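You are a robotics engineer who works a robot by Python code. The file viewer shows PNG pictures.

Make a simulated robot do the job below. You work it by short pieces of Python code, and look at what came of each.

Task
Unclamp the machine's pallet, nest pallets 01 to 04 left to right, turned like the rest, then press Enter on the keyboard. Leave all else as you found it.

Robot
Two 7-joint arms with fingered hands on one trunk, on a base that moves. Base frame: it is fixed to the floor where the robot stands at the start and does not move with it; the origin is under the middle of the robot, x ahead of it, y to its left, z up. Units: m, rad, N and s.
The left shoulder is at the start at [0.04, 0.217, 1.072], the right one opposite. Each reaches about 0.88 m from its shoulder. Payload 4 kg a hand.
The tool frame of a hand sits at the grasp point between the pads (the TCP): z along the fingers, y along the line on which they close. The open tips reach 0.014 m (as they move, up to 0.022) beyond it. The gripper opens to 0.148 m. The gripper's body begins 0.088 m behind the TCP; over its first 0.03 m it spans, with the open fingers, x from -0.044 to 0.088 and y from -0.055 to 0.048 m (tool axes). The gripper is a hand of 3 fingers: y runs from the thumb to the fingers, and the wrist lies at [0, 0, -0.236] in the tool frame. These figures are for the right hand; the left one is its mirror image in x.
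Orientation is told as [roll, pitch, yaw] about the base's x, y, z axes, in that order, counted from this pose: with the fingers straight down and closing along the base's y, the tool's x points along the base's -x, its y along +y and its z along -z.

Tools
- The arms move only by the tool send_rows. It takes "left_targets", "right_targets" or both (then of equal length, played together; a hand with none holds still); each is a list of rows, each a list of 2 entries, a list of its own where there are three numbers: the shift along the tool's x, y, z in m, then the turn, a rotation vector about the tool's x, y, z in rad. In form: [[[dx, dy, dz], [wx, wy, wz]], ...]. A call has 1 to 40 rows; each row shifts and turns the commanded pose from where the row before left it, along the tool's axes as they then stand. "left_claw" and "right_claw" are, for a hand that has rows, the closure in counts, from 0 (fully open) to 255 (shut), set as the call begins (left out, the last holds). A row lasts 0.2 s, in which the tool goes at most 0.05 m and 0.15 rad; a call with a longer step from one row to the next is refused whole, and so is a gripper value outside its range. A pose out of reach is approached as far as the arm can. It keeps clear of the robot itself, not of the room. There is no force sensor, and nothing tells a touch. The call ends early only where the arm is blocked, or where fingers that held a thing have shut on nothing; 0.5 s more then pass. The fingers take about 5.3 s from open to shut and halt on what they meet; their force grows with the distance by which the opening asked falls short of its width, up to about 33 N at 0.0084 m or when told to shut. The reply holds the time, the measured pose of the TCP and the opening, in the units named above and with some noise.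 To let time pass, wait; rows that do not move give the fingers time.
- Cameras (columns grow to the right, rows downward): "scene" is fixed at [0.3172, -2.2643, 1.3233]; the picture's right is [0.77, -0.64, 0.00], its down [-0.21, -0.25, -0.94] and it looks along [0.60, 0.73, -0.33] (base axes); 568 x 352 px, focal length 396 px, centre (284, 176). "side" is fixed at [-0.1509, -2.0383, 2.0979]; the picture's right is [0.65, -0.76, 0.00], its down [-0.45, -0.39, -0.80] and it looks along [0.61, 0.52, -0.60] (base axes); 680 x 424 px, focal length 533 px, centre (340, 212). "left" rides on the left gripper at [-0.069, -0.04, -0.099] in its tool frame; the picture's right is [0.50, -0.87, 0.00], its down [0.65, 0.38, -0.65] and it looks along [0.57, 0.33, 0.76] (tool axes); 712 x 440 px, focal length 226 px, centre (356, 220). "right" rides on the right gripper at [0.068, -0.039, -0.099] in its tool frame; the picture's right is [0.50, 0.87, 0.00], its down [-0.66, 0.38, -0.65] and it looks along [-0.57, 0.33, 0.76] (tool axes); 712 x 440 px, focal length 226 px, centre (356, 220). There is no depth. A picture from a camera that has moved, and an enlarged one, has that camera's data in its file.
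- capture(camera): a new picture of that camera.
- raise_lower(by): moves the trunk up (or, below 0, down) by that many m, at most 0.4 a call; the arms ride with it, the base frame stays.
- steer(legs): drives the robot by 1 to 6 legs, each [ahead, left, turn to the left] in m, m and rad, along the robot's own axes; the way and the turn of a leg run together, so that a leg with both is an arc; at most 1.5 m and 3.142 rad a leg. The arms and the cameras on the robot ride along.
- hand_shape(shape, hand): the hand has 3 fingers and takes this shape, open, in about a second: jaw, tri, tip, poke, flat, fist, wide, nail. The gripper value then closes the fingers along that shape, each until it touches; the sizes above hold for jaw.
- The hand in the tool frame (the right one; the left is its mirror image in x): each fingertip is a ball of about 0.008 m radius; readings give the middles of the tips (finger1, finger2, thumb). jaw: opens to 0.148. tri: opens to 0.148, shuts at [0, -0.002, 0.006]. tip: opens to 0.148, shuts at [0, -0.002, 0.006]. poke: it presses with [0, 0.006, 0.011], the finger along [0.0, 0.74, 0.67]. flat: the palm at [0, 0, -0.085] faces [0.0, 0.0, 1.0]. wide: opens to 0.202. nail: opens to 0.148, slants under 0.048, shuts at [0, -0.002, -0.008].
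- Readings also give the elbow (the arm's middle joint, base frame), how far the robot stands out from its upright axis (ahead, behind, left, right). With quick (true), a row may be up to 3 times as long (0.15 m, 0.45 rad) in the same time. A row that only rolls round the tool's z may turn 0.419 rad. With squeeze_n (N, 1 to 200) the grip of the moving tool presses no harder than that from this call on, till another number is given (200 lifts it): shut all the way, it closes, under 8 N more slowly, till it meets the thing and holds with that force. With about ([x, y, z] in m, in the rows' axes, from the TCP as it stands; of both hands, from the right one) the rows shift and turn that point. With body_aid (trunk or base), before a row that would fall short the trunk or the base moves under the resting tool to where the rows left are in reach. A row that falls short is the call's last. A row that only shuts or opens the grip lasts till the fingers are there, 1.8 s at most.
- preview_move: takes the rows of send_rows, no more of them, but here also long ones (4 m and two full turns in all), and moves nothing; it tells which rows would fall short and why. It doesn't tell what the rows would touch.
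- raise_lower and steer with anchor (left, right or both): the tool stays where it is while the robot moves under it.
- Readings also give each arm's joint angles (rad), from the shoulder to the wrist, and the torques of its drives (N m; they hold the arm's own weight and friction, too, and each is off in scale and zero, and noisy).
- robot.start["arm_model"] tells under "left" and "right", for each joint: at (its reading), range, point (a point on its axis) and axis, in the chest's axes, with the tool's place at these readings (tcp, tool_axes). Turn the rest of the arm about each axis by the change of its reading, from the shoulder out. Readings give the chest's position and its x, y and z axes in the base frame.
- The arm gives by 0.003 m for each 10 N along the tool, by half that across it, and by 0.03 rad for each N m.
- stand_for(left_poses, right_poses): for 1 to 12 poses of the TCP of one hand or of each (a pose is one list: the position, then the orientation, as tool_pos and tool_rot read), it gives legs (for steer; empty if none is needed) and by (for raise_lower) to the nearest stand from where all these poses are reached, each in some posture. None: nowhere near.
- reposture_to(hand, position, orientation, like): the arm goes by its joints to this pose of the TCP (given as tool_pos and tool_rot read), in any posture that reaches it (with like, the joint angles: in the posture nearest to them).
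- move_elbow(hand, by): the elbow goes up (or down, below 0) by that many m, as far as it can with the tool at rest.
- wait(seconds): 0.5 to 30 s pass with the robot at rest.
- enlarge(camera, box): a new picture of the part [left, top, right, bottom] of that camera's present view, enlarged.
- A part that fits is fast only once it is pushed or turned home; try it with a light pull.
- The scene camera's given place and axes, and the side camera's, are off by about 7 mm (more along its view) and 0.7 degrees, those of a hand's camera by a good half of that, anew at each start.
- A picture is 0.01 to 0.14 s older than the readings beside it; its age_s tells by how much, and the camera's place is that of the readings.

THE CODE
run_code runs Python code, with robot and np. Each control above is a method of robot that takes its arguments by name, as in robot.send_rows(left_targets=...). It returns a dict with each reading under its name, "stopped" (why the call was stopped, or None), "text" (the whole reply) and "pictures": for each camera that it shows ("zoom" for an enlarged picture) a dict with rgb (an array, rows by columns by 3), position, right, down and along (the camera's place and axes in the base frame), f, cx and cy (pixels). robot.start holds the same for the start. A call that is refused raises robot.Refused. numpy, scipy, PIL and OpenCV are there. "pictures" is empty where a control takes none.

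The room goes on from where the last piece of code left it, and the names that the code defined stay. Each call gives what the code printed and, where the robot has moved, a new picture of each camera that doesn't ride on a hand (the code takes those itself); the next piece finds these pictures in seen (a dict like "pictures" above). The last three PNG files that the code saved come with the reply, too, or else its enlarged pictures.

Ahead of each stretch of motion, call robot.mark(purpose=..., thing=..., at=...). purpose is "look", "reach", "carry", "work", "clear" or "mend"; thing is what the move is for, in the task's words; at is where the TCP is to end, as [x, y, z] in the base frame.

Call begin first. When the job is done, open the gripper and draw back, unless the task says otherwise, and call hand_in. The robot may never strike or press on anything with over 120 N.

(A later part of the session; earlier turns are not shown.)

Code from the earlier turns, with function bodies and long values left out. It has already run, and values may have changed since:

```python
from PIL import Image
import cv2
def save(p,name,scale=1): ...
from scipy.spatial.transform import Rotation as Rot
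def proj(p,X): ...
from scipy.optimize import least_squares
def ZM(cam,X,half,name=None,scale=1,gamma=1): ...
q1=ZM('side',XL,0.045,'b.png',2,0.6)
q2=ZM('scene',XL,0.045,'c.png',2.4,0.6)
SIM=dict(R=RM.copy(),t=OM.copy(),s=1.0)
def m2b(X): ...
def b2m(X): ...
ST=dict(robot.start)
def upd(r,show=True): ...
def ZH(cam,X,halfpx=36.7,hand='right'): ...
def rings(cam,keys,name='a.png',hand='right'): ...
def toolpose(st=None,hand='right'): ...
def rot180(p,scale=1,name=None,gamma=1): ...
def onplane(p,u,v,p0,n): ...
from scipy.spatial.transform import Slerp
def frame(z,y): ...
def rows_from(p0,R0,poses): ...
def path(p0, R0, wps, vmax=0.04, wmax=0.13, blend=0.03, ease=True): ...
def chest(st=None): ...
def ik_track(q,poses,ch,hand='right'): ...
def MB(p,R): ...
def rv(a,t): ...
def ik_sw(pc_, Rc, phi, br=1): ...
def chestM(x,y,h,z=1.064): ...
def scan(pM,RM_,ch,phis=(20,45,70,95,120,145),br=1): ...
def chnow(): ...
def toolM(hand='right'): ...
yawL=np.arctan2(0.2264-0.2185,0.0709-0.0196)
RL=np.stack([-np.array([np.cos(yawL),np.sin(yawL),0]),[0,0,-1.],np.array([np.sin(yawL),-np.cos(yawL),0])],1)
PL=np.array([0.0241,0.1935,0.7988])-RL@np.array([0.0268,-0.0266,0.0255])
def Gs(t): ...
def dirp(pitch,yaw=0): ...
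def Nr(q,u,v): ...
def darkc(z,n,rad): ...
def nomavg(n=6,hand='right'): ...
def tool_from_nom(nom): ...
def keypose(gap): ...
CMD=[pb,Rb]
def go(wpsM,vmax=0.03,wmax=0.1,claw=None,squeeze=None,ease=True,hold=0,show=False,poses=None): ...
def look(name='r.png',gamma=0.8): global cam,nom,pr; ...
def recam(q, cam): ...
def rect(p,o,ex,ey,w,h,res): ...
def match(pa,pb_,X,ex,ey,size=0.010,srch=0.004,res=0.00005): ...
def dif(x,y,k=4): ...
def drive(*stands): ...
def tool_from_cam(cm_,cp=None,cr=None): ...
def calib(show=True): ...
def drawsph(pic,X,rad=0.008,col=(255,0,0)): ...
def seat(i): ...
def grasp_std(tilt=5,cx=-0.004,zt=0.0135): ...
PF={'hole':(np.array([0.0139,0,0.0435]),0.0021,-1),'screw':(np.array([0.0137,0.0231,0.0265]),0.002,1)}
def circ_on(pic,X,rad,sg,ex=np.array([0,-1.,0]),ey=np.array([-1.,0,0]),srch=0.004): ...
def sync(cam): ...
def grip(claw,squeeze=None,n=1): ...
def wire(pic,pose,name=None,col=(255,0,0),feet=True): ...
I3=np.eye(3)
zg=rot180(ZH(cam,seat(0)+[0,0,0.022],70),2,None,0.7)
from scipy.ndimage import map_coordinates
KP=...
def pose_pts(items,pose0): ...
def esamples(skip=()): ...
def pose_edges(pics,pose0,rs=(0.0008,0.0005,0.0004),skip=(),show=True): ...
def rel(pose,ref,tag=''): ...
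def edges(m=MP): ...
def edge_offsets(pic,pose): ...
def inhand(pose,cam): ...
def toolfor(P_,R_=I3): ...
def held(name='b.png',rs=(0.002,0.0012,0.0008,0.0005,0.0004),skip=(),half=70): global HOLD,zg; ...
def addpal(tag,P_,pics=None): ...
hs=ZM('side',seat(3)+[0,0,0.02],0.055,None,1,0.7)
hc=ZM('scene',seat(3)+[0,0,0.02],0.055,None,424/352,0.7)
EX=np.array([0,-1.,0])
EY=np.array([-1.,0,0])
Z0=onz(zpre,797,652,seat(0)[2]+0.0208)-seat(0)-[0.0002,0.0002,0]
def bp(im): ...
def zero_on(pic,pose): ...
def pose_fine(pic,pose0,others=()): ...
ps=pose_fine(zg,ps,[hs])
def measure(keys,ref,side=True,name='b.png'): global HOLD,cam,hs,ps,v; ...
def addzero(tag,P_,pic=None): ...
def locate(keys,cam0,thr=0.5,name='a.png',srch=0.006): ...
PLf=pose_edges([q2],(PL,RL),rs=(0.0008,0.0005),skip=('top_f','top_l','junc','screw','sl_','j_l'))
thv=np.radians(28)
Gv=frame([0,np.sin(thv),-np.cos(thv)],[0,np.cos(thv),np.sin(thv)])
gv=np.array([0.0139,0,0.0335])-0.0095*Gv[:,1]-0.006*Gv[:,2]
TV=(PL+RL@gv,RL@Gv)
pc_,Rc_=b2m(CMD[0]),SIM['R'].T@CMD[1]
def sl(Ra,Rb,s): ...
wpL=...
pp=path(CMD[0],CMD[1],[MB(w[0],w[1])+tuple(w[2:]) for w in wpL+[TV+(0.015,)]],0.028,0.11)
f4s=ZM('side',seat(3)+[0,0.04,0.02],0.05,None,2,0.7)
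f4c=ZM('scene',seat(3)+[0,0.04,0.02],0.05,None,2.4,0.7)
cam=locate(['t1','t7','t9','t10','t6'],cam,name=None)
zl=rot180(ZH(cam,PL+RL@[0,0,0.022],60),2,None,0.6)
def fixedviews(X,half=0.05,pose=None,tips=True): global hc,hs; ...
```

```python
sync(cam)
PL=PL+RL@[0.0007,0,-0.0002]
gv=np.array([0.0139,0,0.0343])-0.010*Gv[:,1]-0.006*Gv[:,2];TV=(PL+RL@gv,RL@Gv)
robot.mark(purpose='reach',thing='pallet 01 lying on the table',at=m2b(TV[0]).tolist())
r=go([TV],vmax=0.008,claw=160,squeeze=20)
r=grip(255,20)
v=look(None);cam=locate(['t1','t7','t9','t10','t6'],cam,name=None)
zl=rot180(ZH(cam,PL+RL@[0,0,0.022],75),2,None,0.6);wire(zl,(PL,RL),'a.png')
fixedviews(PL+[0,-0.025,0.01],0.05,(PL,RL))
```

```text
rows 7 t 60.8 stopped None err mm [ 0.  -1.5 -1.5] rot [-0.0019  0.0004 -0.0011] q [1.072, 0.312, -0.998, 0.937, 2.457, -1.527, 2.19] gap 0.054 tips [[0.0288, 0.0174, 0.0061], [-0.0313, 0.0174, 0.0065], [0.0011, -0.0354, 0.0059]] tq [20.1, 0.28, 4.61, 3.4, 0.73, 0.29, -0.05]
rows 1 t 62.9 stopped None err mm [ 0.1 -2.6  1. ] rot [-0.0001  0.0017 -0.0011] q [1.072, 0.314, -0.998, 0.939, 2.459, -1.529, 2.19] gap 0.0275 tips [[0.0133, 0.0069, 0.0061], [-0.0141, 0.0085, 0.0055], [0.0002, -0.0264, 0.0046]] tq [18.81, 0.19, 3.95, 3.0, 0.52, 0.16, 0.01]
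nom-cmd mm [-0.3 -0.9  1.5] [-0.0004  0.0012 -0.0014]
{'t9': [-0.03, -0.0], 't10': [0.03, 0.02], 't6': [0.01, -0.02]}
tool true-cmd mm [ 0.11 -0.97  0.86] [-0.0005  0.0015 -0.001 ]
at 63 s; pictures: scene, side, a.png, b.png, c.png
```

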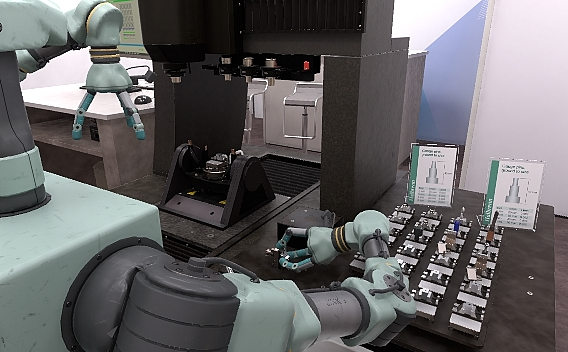

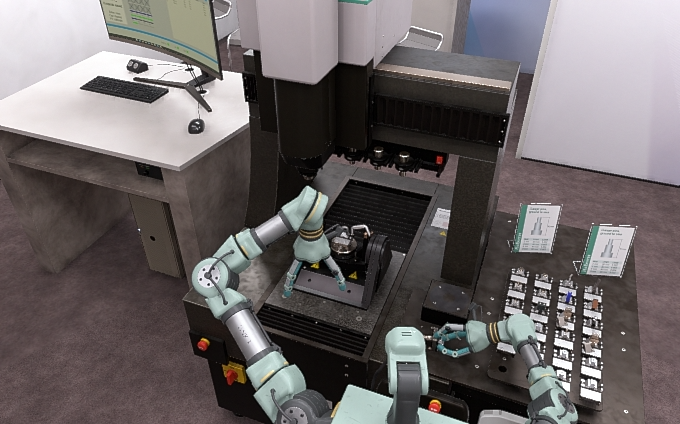

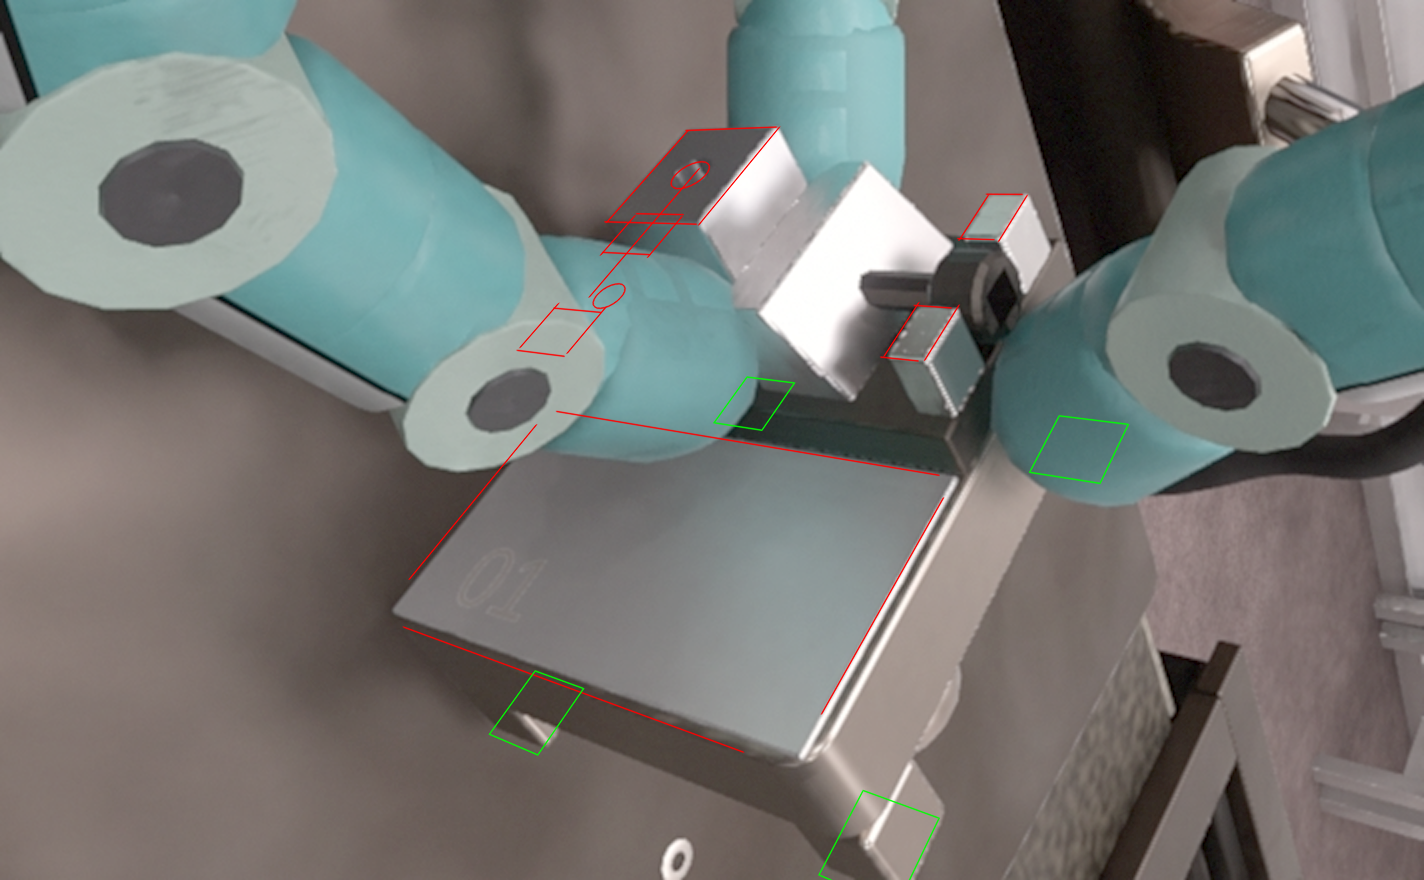

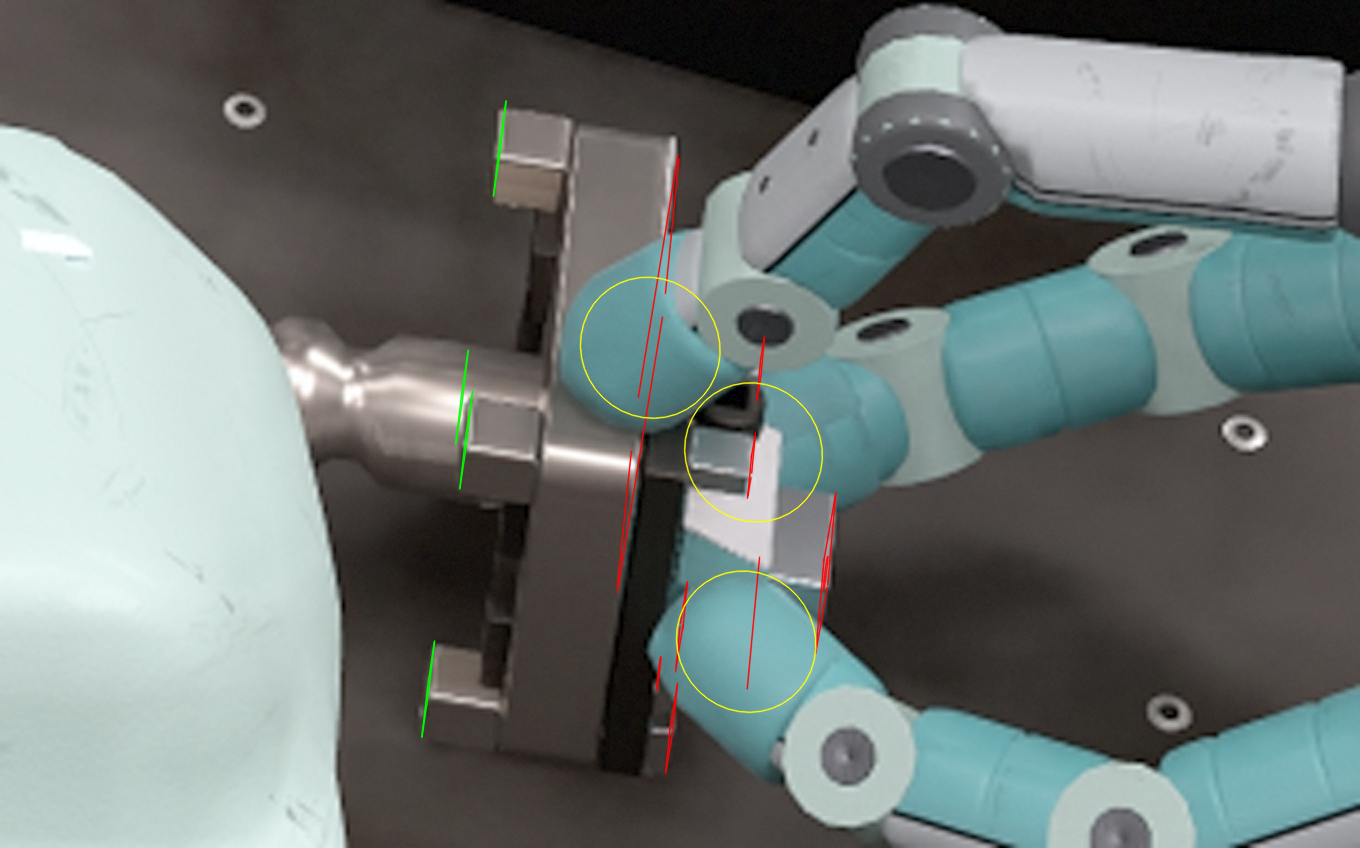

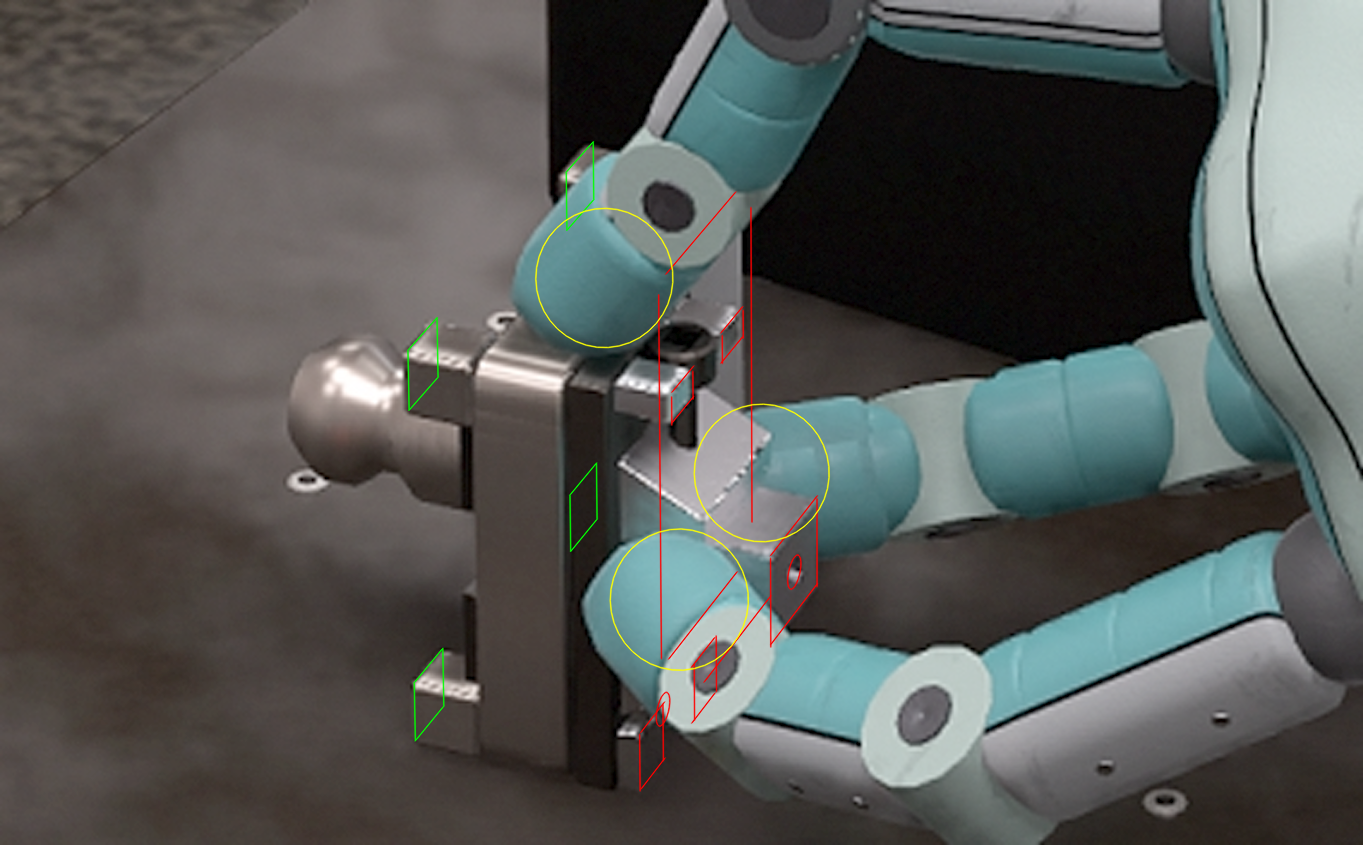

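```python
HOLD=inhand((PL,RL),cam)
robot.mark(purpose='carry',thing='pallet 01',at=m2b(seat(0)+gv).tolist())
r=go([(TV[0]+[0,0,0.012],TV[1])],vmax=0.004,hold=1)
v=look(None);cam=locate(['t1','t7','t9','t10','t6'],cam,name=None)
p,R=tool_from_cam(cam);g=(p+R@HOLD[0],R@HOLD[1])
zl=rot180(ZH(cam,g[0]+g[1]@[0,0,0.022],75),2,None,0.6);wire(zl,g,'a.png')
fixedviews(PL+[0,-0.025,0.015],0.05,g)
```

```text
rows 6 t 64.3 stopped None err mm [-1.8 -2.7 -1.1] rot [-0.0054  0.0029 -0.0011] q [1.084, 0.328, -1.002, 0.976, 2.457, -1.522, 2.224] gap 0.0263 tips [[0.0128, 0.0078, 0.0056], [-0.0127, 0.0075, 0.0062], [-0.0003, -0.0249, 0.0044]] tq [21.68, 0.93, 6.0, 4.65, 1.48, 0.88, 0.0]
nom-cmd mm [-0.6 -0.4 -0.8] [-0.005   0.0024 -0.0031]
{'t9': [-0.03, 0.01], 't10': [0.01, 0.01], 't6': [0.02, -0.03]}
tool true-cmd mm [-0.63 -0.71 -0.61] [-0.0049  0.0027 -0.0014]
at 64 s; pictures: scene, side, a.png, b.png, c.png
```

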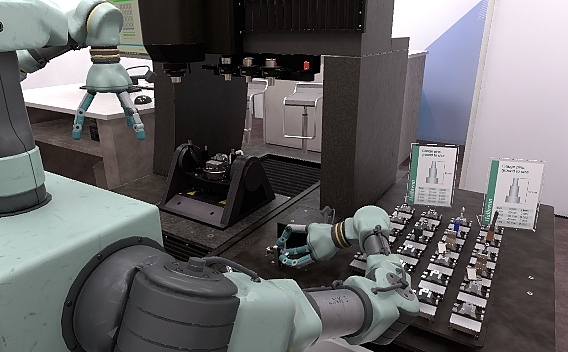

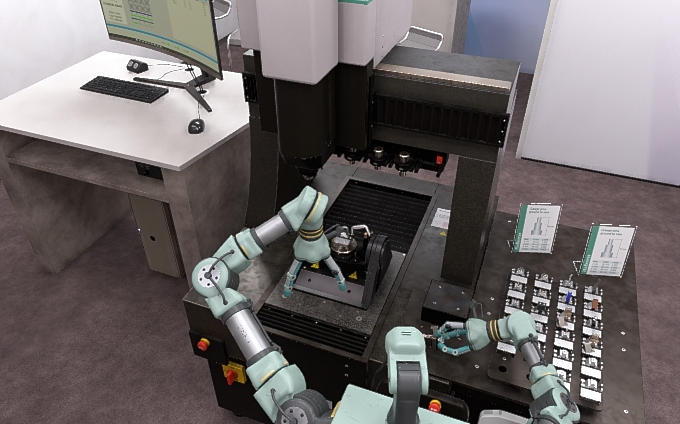

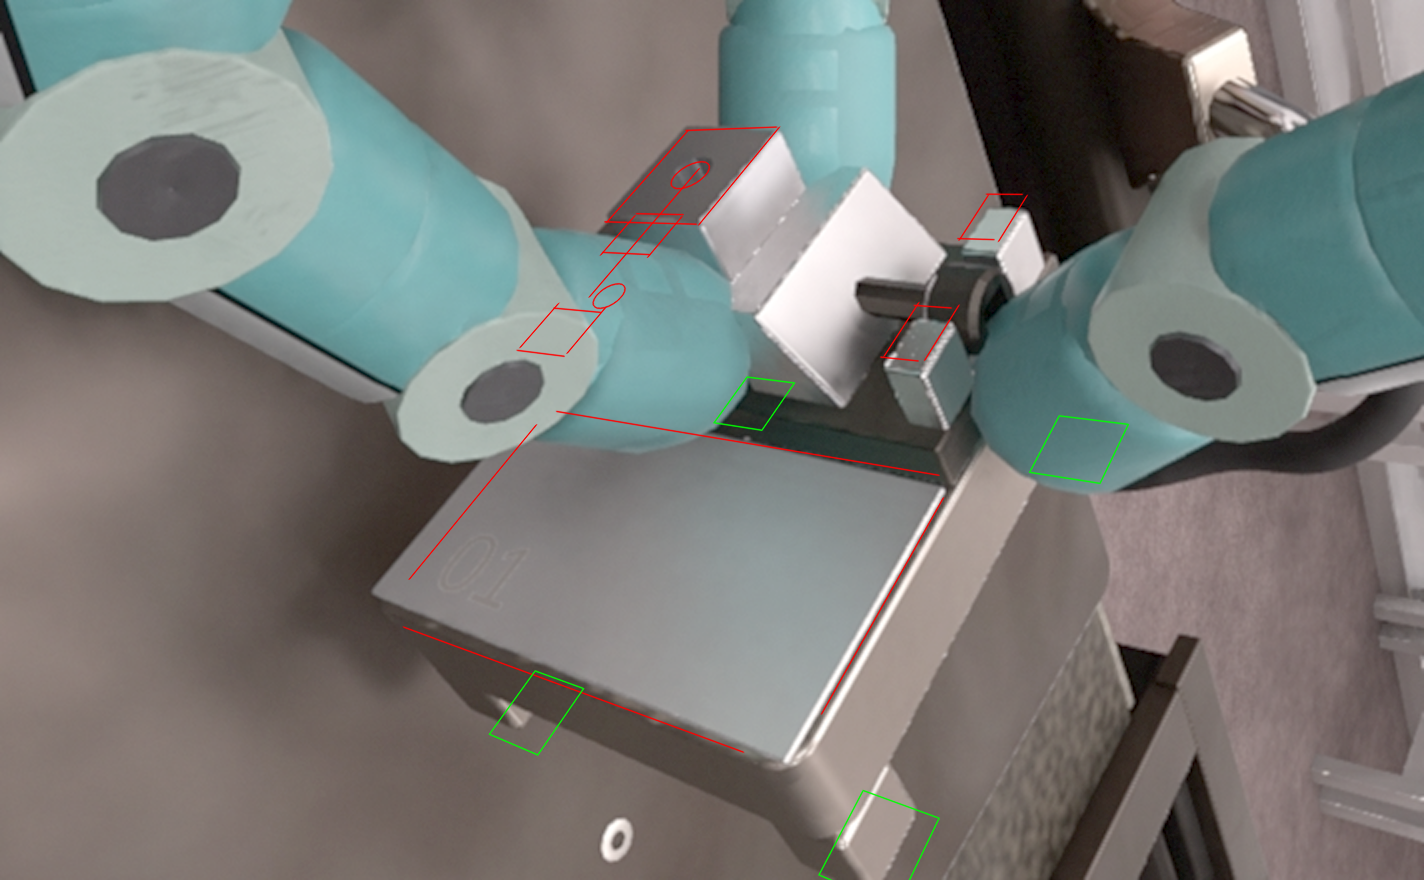

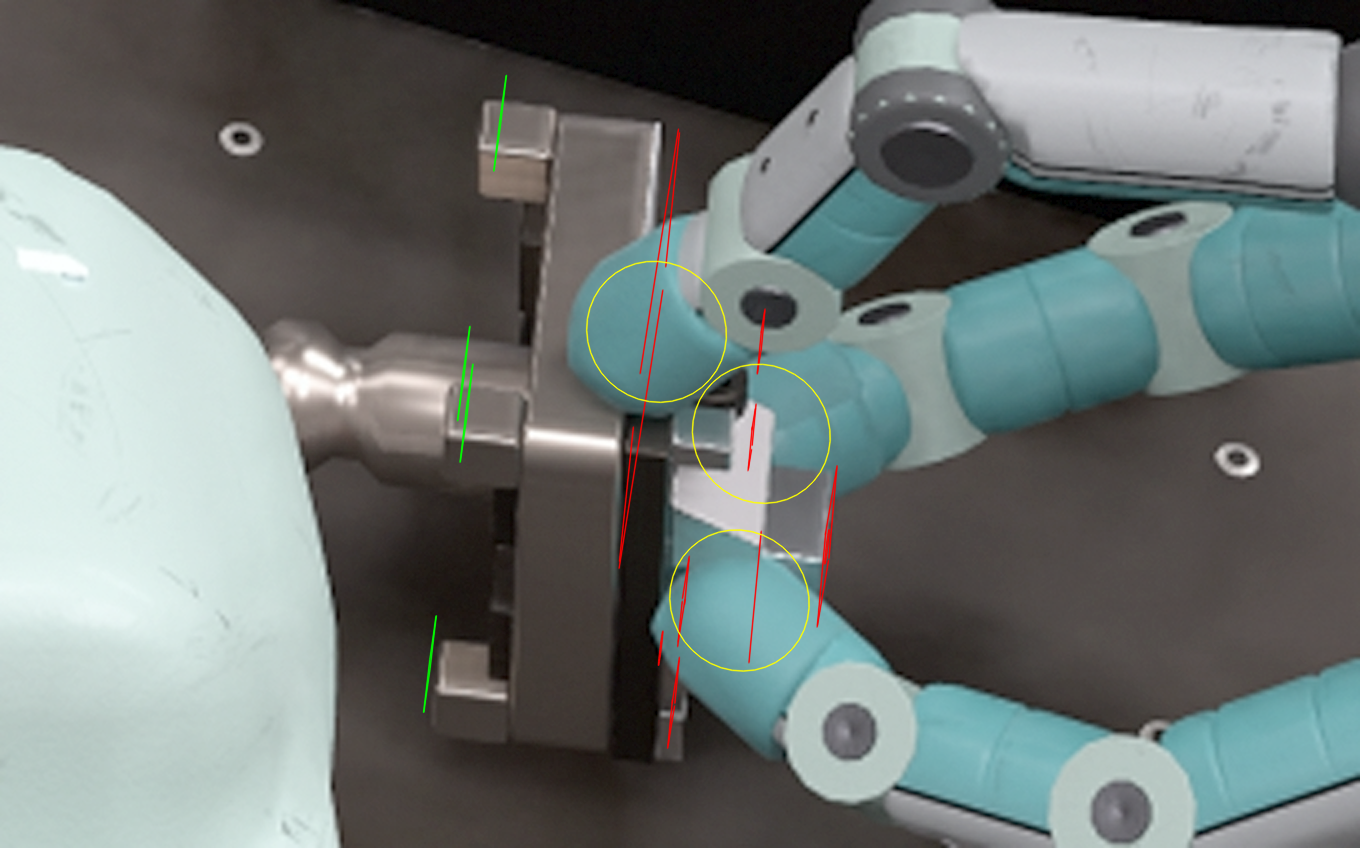

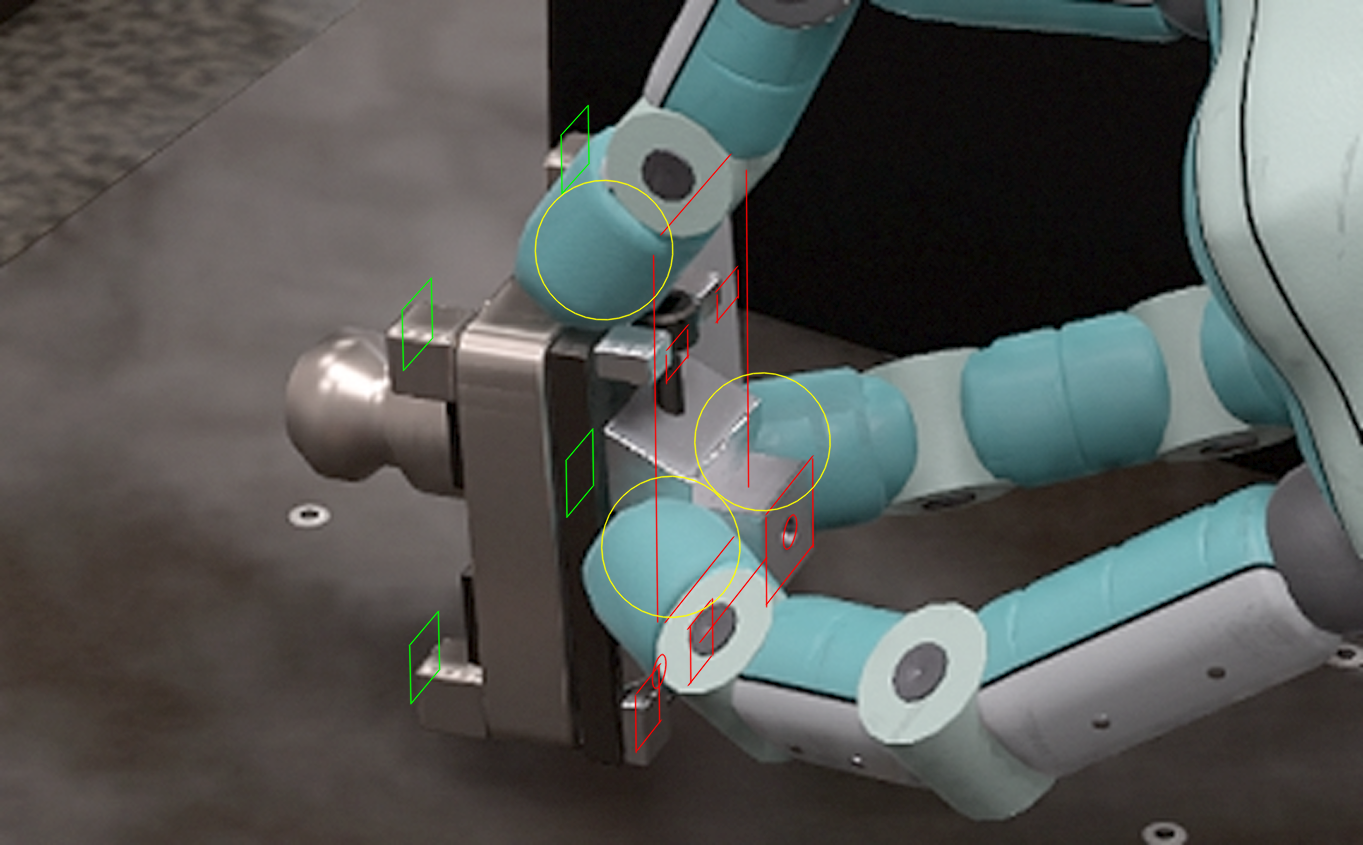

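```python
r=upd(robot.wait(seconds=1.0),False);print(ST['right_fingertips'])
zl2=rot180(ZH(cam,g[0]+g[1]@[0,0,0.022],75),2,None,0.6);Image.fromarray(np.hstack([zl2['rgb'][:,300:1150],dif(zl2['rgb'],zl['rgb'],2)[:,300:1150]])).save('a.png')
def Rpal(dpsi,al): return rv([0,0,1],np.pi+yawL+np.radians(dpsi))@rv([1,0,0],-np.radians(al))
print(np.abs(Rpal(0,90)-RL).max())
wpC=[(np.array([0.036,0.180,0.825]),Rpal(0,85)@Gv,0.012),(np.array([0.025,0.15,0.86]),Rpal(10,55)@Gv),(np.array([0.012,0.11,0.87]),Rpal(45,28)@Gv),(np.array([0.008,0.06,0.875]),Rpal(110,10)@Gv),(seat(0)+gv+[-0.002,0,0.055],Gv)]
pp=path(CMD[0],CMD[1],[MB(w[0],w[1])+tuple(w[2:]) for w in wpC],0.02,0.11)
print(len(pp),robot.preview_move(right_targets=rows_from(CMD[0],CMD[1],pp))['text'])
for (q,e_,el),(p_,_) in list(zip(ik_track(ST['right_joint angles'],pp,chest()),pp))[::4]: print(b2m(p_),q.round(2),round(e_,2),el.round(2))
```

```text
[[0.0122, 0.0088, 0.0058], [-0.0135, 0.0084, 0.0054], [-0.0003, -0.0249, 0.0044]]
2.220446049250313e-16
37 every row is in reach
right fingertips at the last pose, as now bent (base frame): [[0.901, -1.776, 0.872], [0.925, -1.768, 0.872], [0.923, -1.801, 0.857]]
[0.0374 0.1856 0.799 ] [ 1.1   0.31 -1.01  0.95  2.46 -1.53  2.22] 0.0 [-0.19 -0.13  0.92]
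[0.0327 0.1709 0.8356] [ 1.25  0.35 -1.13  1.08  2.39 -1.61  2.44] 0.0 [-0.17 -0.14  0.97]
[0.0241 0.1472 0.8603] [ 1.46  0.3  -1.31  1.13  2.36 -1.85  2.6 ] 0.0 [-0.16 -0.12  1.04]
[0.0166 0.1242 0.8664] [ 1.54  0.28 -1.39  1.21  2.31 -2.03  2.48] 0.0 [-0.15 -0.11  1.06]
[0.0114 0.1029 0.8707] [ 1.54  0.31 -1.38  1.4   2.2  -2.13  2.29] 0.0 [-0.15 -0.13  1.06]
[0.0099 0.0841 0.8726] [ 1.45  0.4  -1.26  1.58  2.07 -2.16  1.92] 0.0 [-0.17 -0.16  1.04]
[0.0084 0.0654 0.8745] [ 1.34  0.49 -1.1   1.73  1.97 -2.16  1.49] 0.0 [-0.18 -0.19  1.  ]
[0.0109 0.0377 0.8729] [ 1.19  0.56 -0.88  1.73  1.98 -2.13  0.9 ] 0.0 [-0.2  -0.22  0.97]
[0.0149 0.0064 0.8701] [ 1.12  0.57 -0.7   1.57  2.13 -2.19  0.32] 0.0 [-0.22 -0.23  0.95]
[ 0.0179 -0.017   0.8679] [ 1.12  0.56 -0.64  1.39  2.29 -2.32 -0.05] 0.0 [-0.21 -0.22  0.95]
at 65 s; pictures: scene, side, a.png
```

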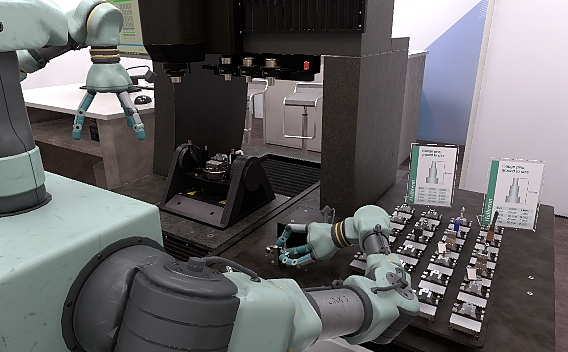

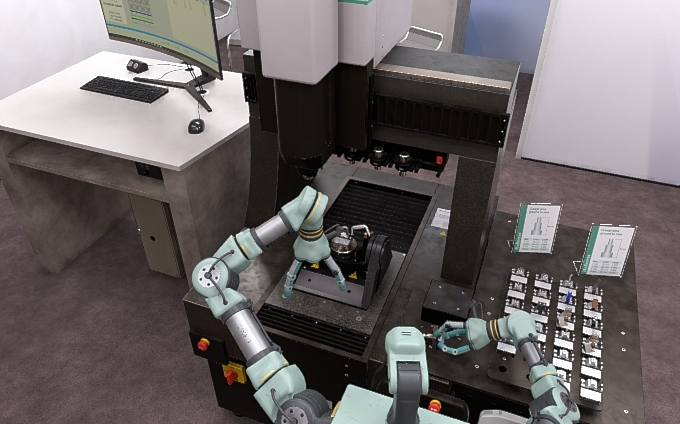

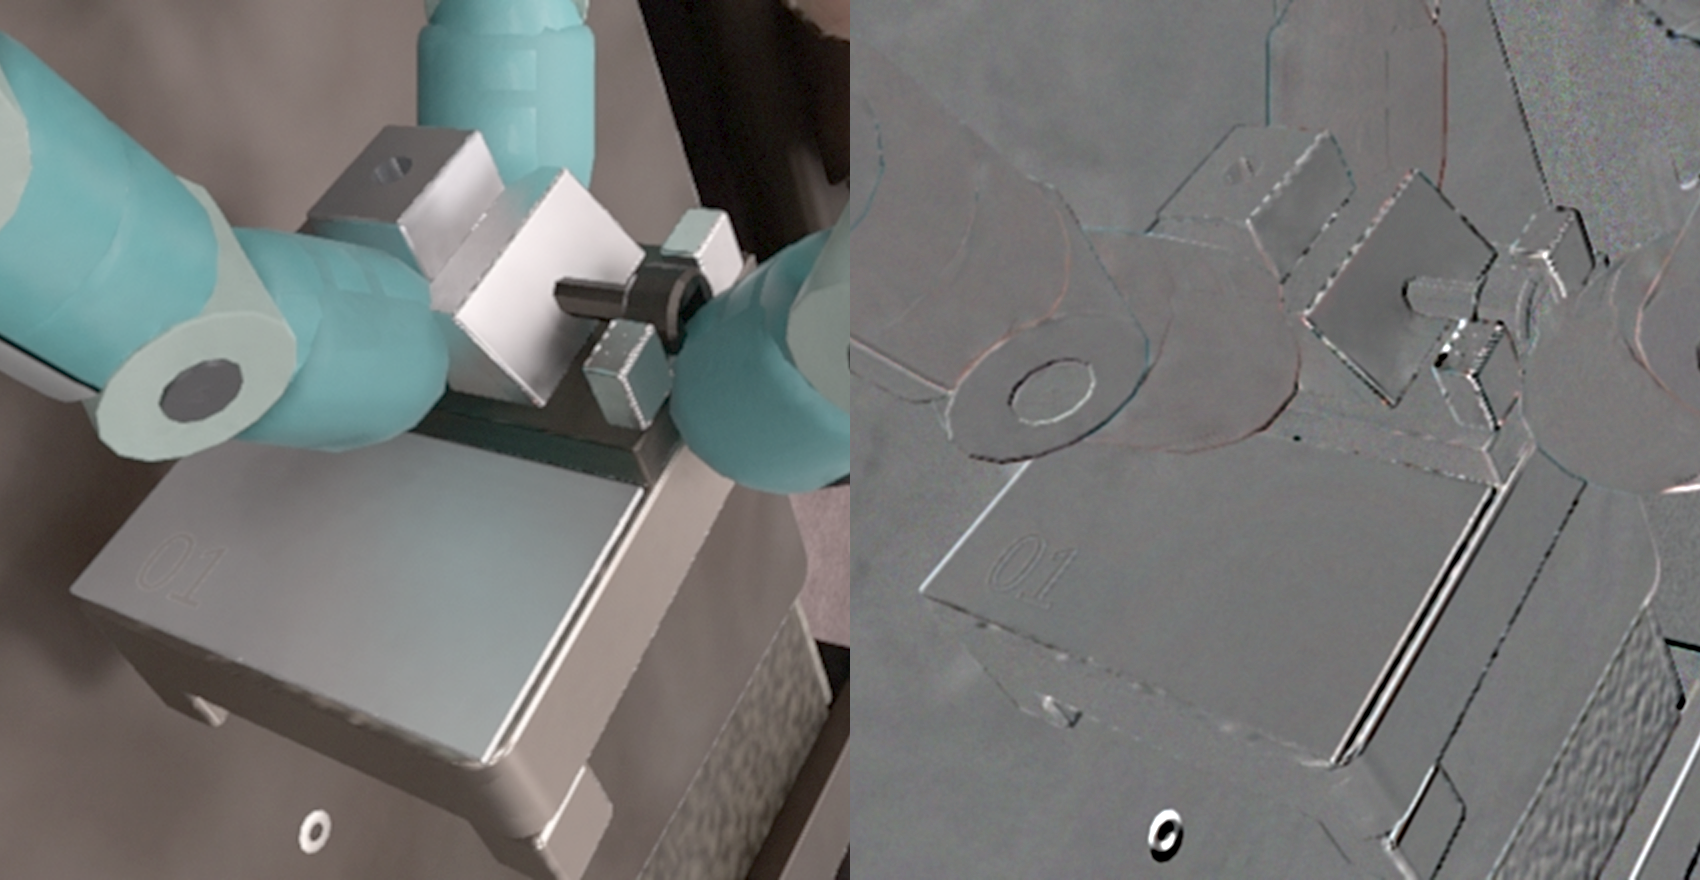

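```python
wpC=[(np.array([0.034,0.176,0.812]),Rpal(0,76)@Gv),(np.array([0.022,0.15,0.83]),Rpal(12,50)@Gv),(np.array([0.012,0.125,0.84]),Rpal(45,28)@Gv),(np.array([0.008,0.065,0.872]),Rpal(110,10)@Gv),(seat(0)+gv+[-0.002,0,0.055],Gv)]
r=go(wpC[:3],vmax=0.02,wmax=0.11)
v=look();p,R=tool_from_cam(cam);g=(p+R@HOLD[0],R@HOLD[1])
zl3=rot180(ZH(cam,g[0]+g[1]@[0,0,0.022],75),2,None,0.6);wire(zl3,g,'a.png');
```

```text
rows 16 t 69.0 stopped None err mm [-0.9 -1.9  0.8] rot [-0.0006  0.0053 -0.0015] q [1.532, 0.264, -1.461, 1.333, 2.192, -2.039, 2.388] gap 0.0253 tips [[0.0132, 0.0077, 0.0065], [-0.0135, 0.0084, 0.0054], [-0.0003, -0.0249, 0.0044]] tq [21.29, -0.05, 6.59, 0.61, 0.05, 0.11, 0.03]
nom-cmd mm [-0.7 -0.8  0.7] [-0.0015  0.0031 -0.0025]
at 69 s; pictures: scene, side, r.png, a.png
```

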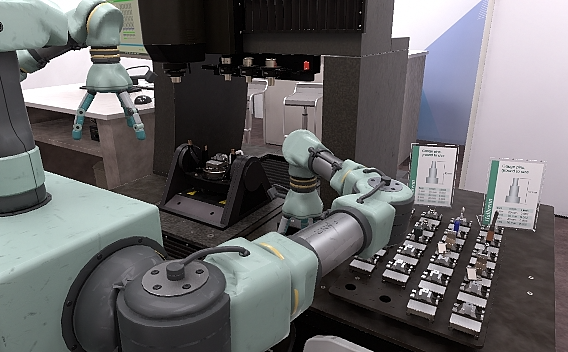

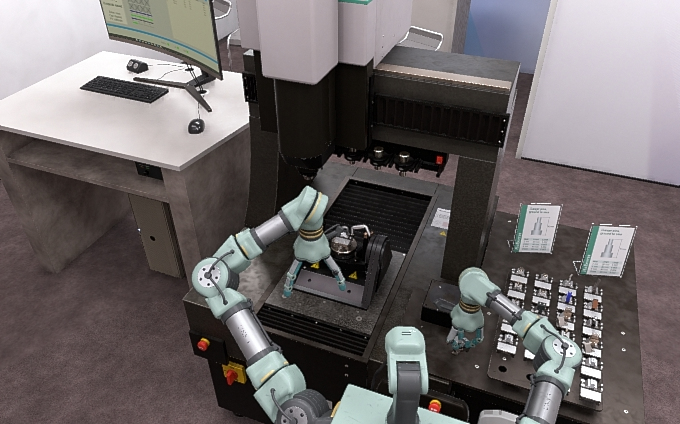

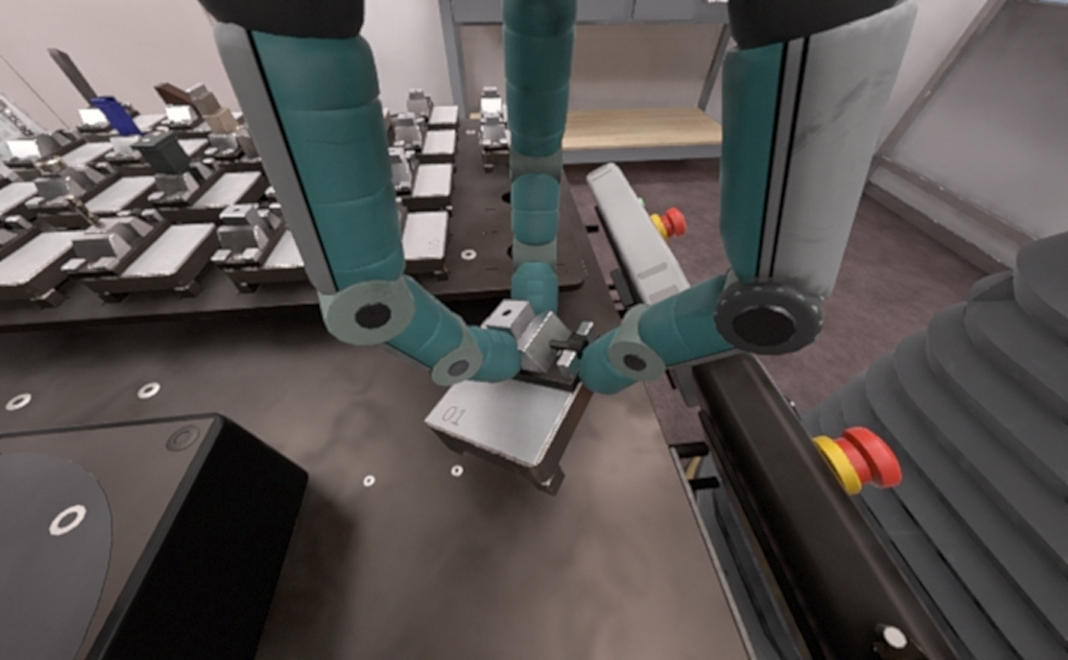

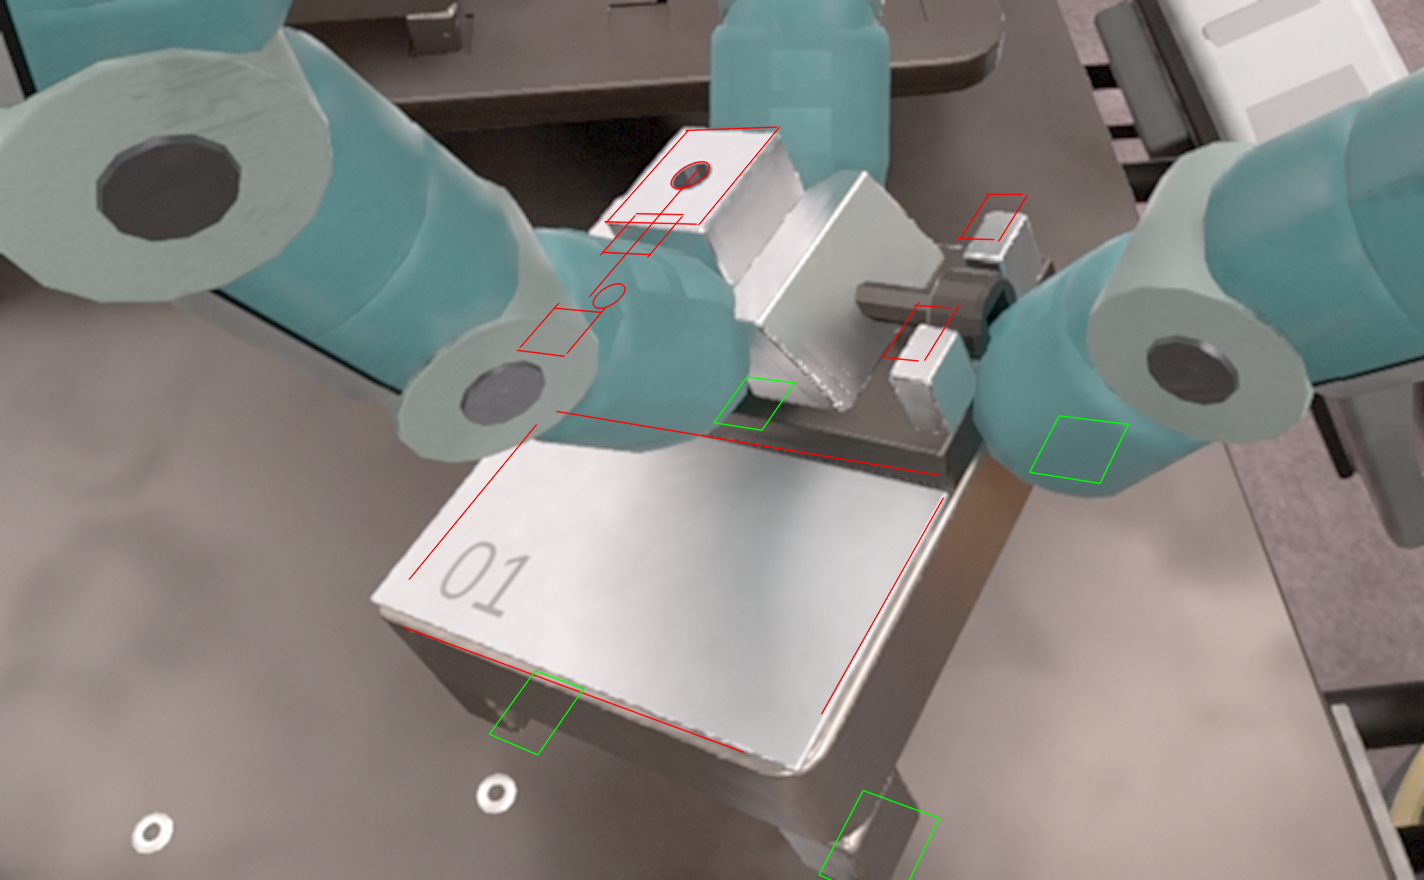

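```python
KP['zero']=Z0;KP['srF']=np.array([6.75,-25.2,32.6])/1e3;KP['srB']=np.array([21.15,-25.2,32.6])/1e3
g2=pose_pts([(zl3,dict(hole=(692,176),bBL=(684,127),bBR=(774,132),bFR=(706,231),bFL=(609,220),jR=(946,494),zero=(468,570),srF=(920,352),srB=(996,237),cR=(796,768),cL=(375,601)))],g)
SK=('sl_','j_l','screw')
g2=pose_edges([zl3],g2,skip=SK);H=inhand(g2,cam);print(np.degrees(Rot.from_matrix(H[1]@HOLD[1].T).as_rotvec()));HOLD=H
r=go([(np.array([0.010,0.10,0.863]),Rpal(75,19)@Gv),wpC[3],toolfor(seat(0)+[-0.002,0.004,0.052]),toolfor(seat(0)+[0,0,0.040])],vmax=0.02,wmax=0.11)
v=look()
```

```text
pts res [ 1.  1. -0.  0.  7.  1. -2.  2. -5.  2.  4. -3.  2. -0.  7. -2. -2. -1. -1.  1. -7. -4.]
edge n [190] med mm 0.062
[-4.9012 -1.4889 -1.0824]
rows 24 t 74.2 stopped None err mm [-1.  -3.1  0.8] rot [-0.001   0.0021 -0.0035] q [1.175, 0.578, -0.771, 1.375, 2.281, -2.285, -0.045] gap 0.0255 tips [[0.0123, 0.0076, 0.0063], [-0.0127, 0.0078, 0.0066], [-0.0002, -0.0254, 0.0055]] tq [20.57, 2.41, 6.06, 3.89, 0.56, 0.57, 0.06]
nom-cmd mm [-2.7 -2.6  1. ] [-0.0018  0.0014 -0.0038]
at 74 s; pictures: scene, side, r.png
```

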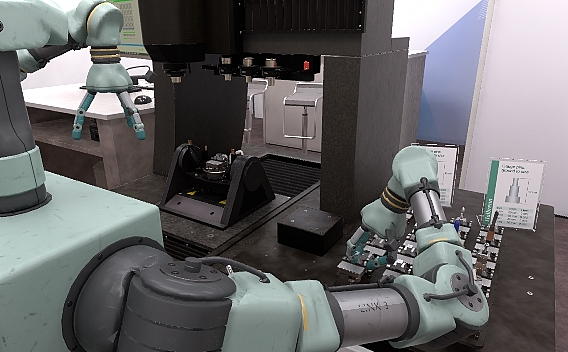

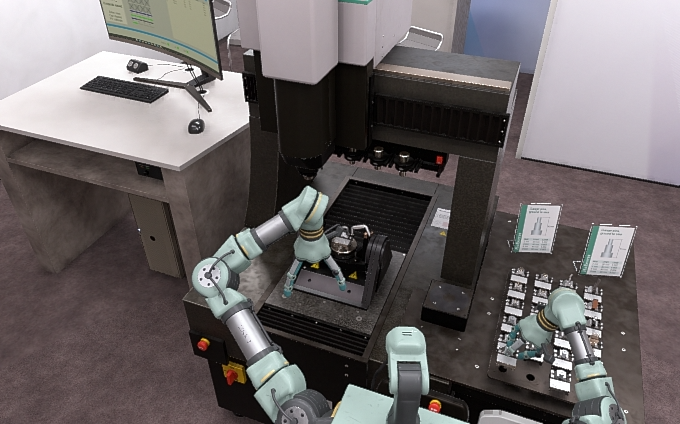

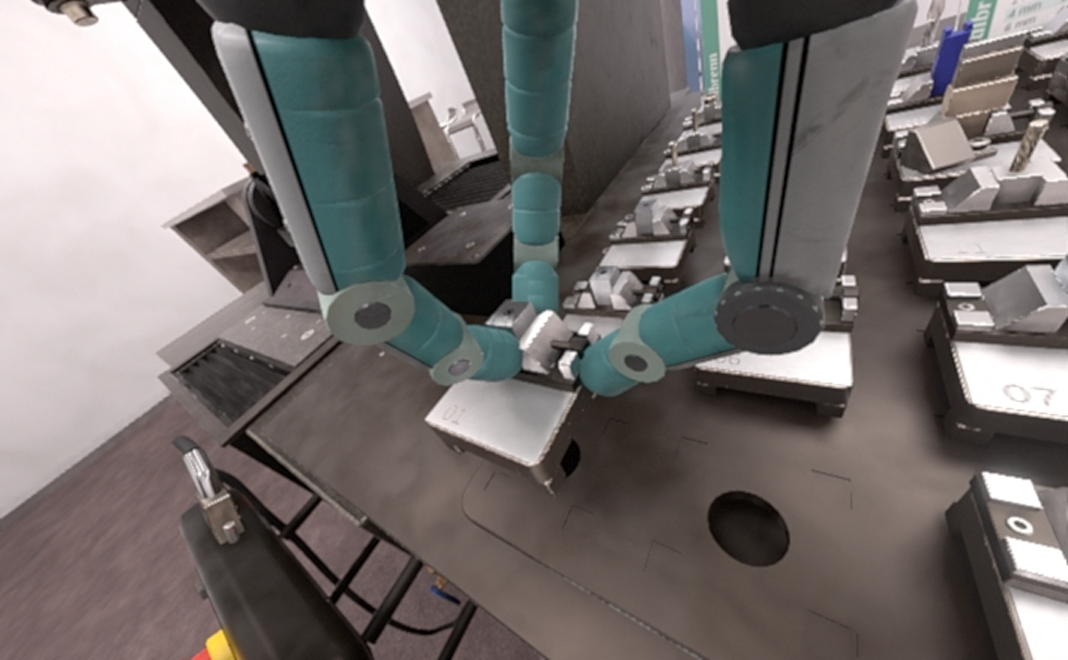

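```python
K1=['H2','z7','s7','h5','h9','z9','b3','b4','b1','s5']
def measure(keys,ref,skip=(),thr=0.5,use=(1,1)):
    global cam,HOLD,ps,hs,hc,v
    v=look(None);cam=locate(keys,cam,thr=thr);ps=held(None,skip=skip)
    hs=ZM('side',ps[0]+[0,0,0.008],0.045,None,1.3,0.7);hc=ZM('scene',ps[0]+[0,0,0.008],0.045,None,1.3*424/352,0.7)
    ps=pose_fine(zg,ps,[q for q,u in zip((hs,hc),use) if u],skip);HOLD=inhand(ps,cam);rel(ps,ref,'PALLET');wire(zg,ps,'b.png')
    Image.fromarray(np.hstack([wire(hs,ps)['rgb'][:550,80:800],wire(hc,ps)['rgb'][:550,80:800]])).save('c.png')
def pose_fine(pic,pose0,others=(),skip=()):
    pose=pose0;X,D,G=esamples(('top_f','top_l','hole','screw')+tuple(skip))
    for it in range(2):
        pts=[]
        for q in (pic,)+tuple(others):
            ppm=q['f']/((pose[0]-q['position'])@q['along']);wq=1 if q is pic else 0.7
            Y,sc=zero_on(q,pose)
            if sc>0.62: pts.append((q,Z0,proj(q,Y)[0],8*wq/ppm*1000,'zero'))
            for k,(off_,rad,sg) in PF.items():
                Y,sc,_,_=circ_on(q,pose[0]+pose[1]@off_,rad,sg,pose[1]@EX,pose[1]@EY,0.0012)
                if sc>0.47: pts.append((q,off_+([0.0002,-0.0001,-0.0001] if k=='screw' else 0),proj(q,Y)[0],(6 if k=='hole' else 3)*wq/ppm*1000,k))
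        W=pose[0]+X@pose[1].T;uv=proj(pic,W);t=proj(pic,W+1e-4*D@pose[1].T)-uv;t/=np.linalg.norm(t,axis=1)[:,None];n=np.stack([-t[:,1],t[:,0]],1)
        ppm=pic['f']/((pose[0]+pose[1]@[0,0,.025]-pic['position'])@pic['along']);g=cv2.GaussianBlur(pic['rgb'].astype(np.float32).mean(2),(0,0),max(1,ppm*0.00012))
        ss=np.linspace(-1,1,41)*0.0004*ppm;Q=uv[:,None]+ss[None,:,None]*n[:,None]-.5
        gr=np.abs(np.gradient(map_coordinates(g,[Q[...,1],Q[...,0]],order=3,mode='nearest'),ss/ppm*1000,axis=1));k=gr.argmax(1);ok=(k>1)&(k<39)&(gr.max(1)>25);tg=uv+ss[k][:,None]*n
        p0_=pose
        def mk(x): return p0_[0]+x[:3],Rot.from_rotvec(x[3:]).as_matrix()@p0_[1]
        def f_(x):
            p,R=mk(x);e=(((proj(pic,p+X@R.T)-tg)*n).sum(1)/ppm*1000)[ok];e=0.6*np.sign(e)*0.2*np.sqrt(np.log1p((e/0.2)**2))
            return np.concatenate([e]+[(proj(q,p+R@P_)[0]-o)*w for q,P_,o,w,_ in pts])
        s=least_squares(f_,np.zeros(6),x_scale=0.01);pose=mk(s.x)
    print('fine',[(nm,((proj(q,pose[0]+pose[1]@P_)[0]-o)*((pose[0]-q['position'])@q['along'])/q['f']*1000).round(2).tolist()) for q,P_,o,w,nm in pts])
    return pose
measure(K1,seat(0),SK)
```

```text
nom-cmd mm [-2.7 -2.6  1. ] [-0.0018  0.0014 -0.0038]
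{'H2': [-0.0, -0.28], 'z7': [0.11, 0.11], 'h9': [-0.09, -0.07], 'z9': [-0.0, 0.08], 'b3': [0.03, -0.02], 'b4': [-0.01, 0.03], 'b1': [0.0, -0.03], 's5': [-0.04, 0.13]}
tool true-cmd mm [-0.74 -3.17  0.24] [-0.0005  0.0023 -0.0039]
edge n [186] med mm 0.09
in-hand change mm [-0.78  0.29  0.82] deg [-0.37 -0.15  0.99]
fine [('zero', [0.03, 0.03]), ('zero', [-0.03, 0.07]), ('screw', [-0.04, -0.15]), ('zero', [0.01, -0.12])]
PALLET mm [-0.86 -2.27 39.97] deg [ 0.8   1.27 -0.69]
at 74 s; pictures: a.png, b.png, c.png
```

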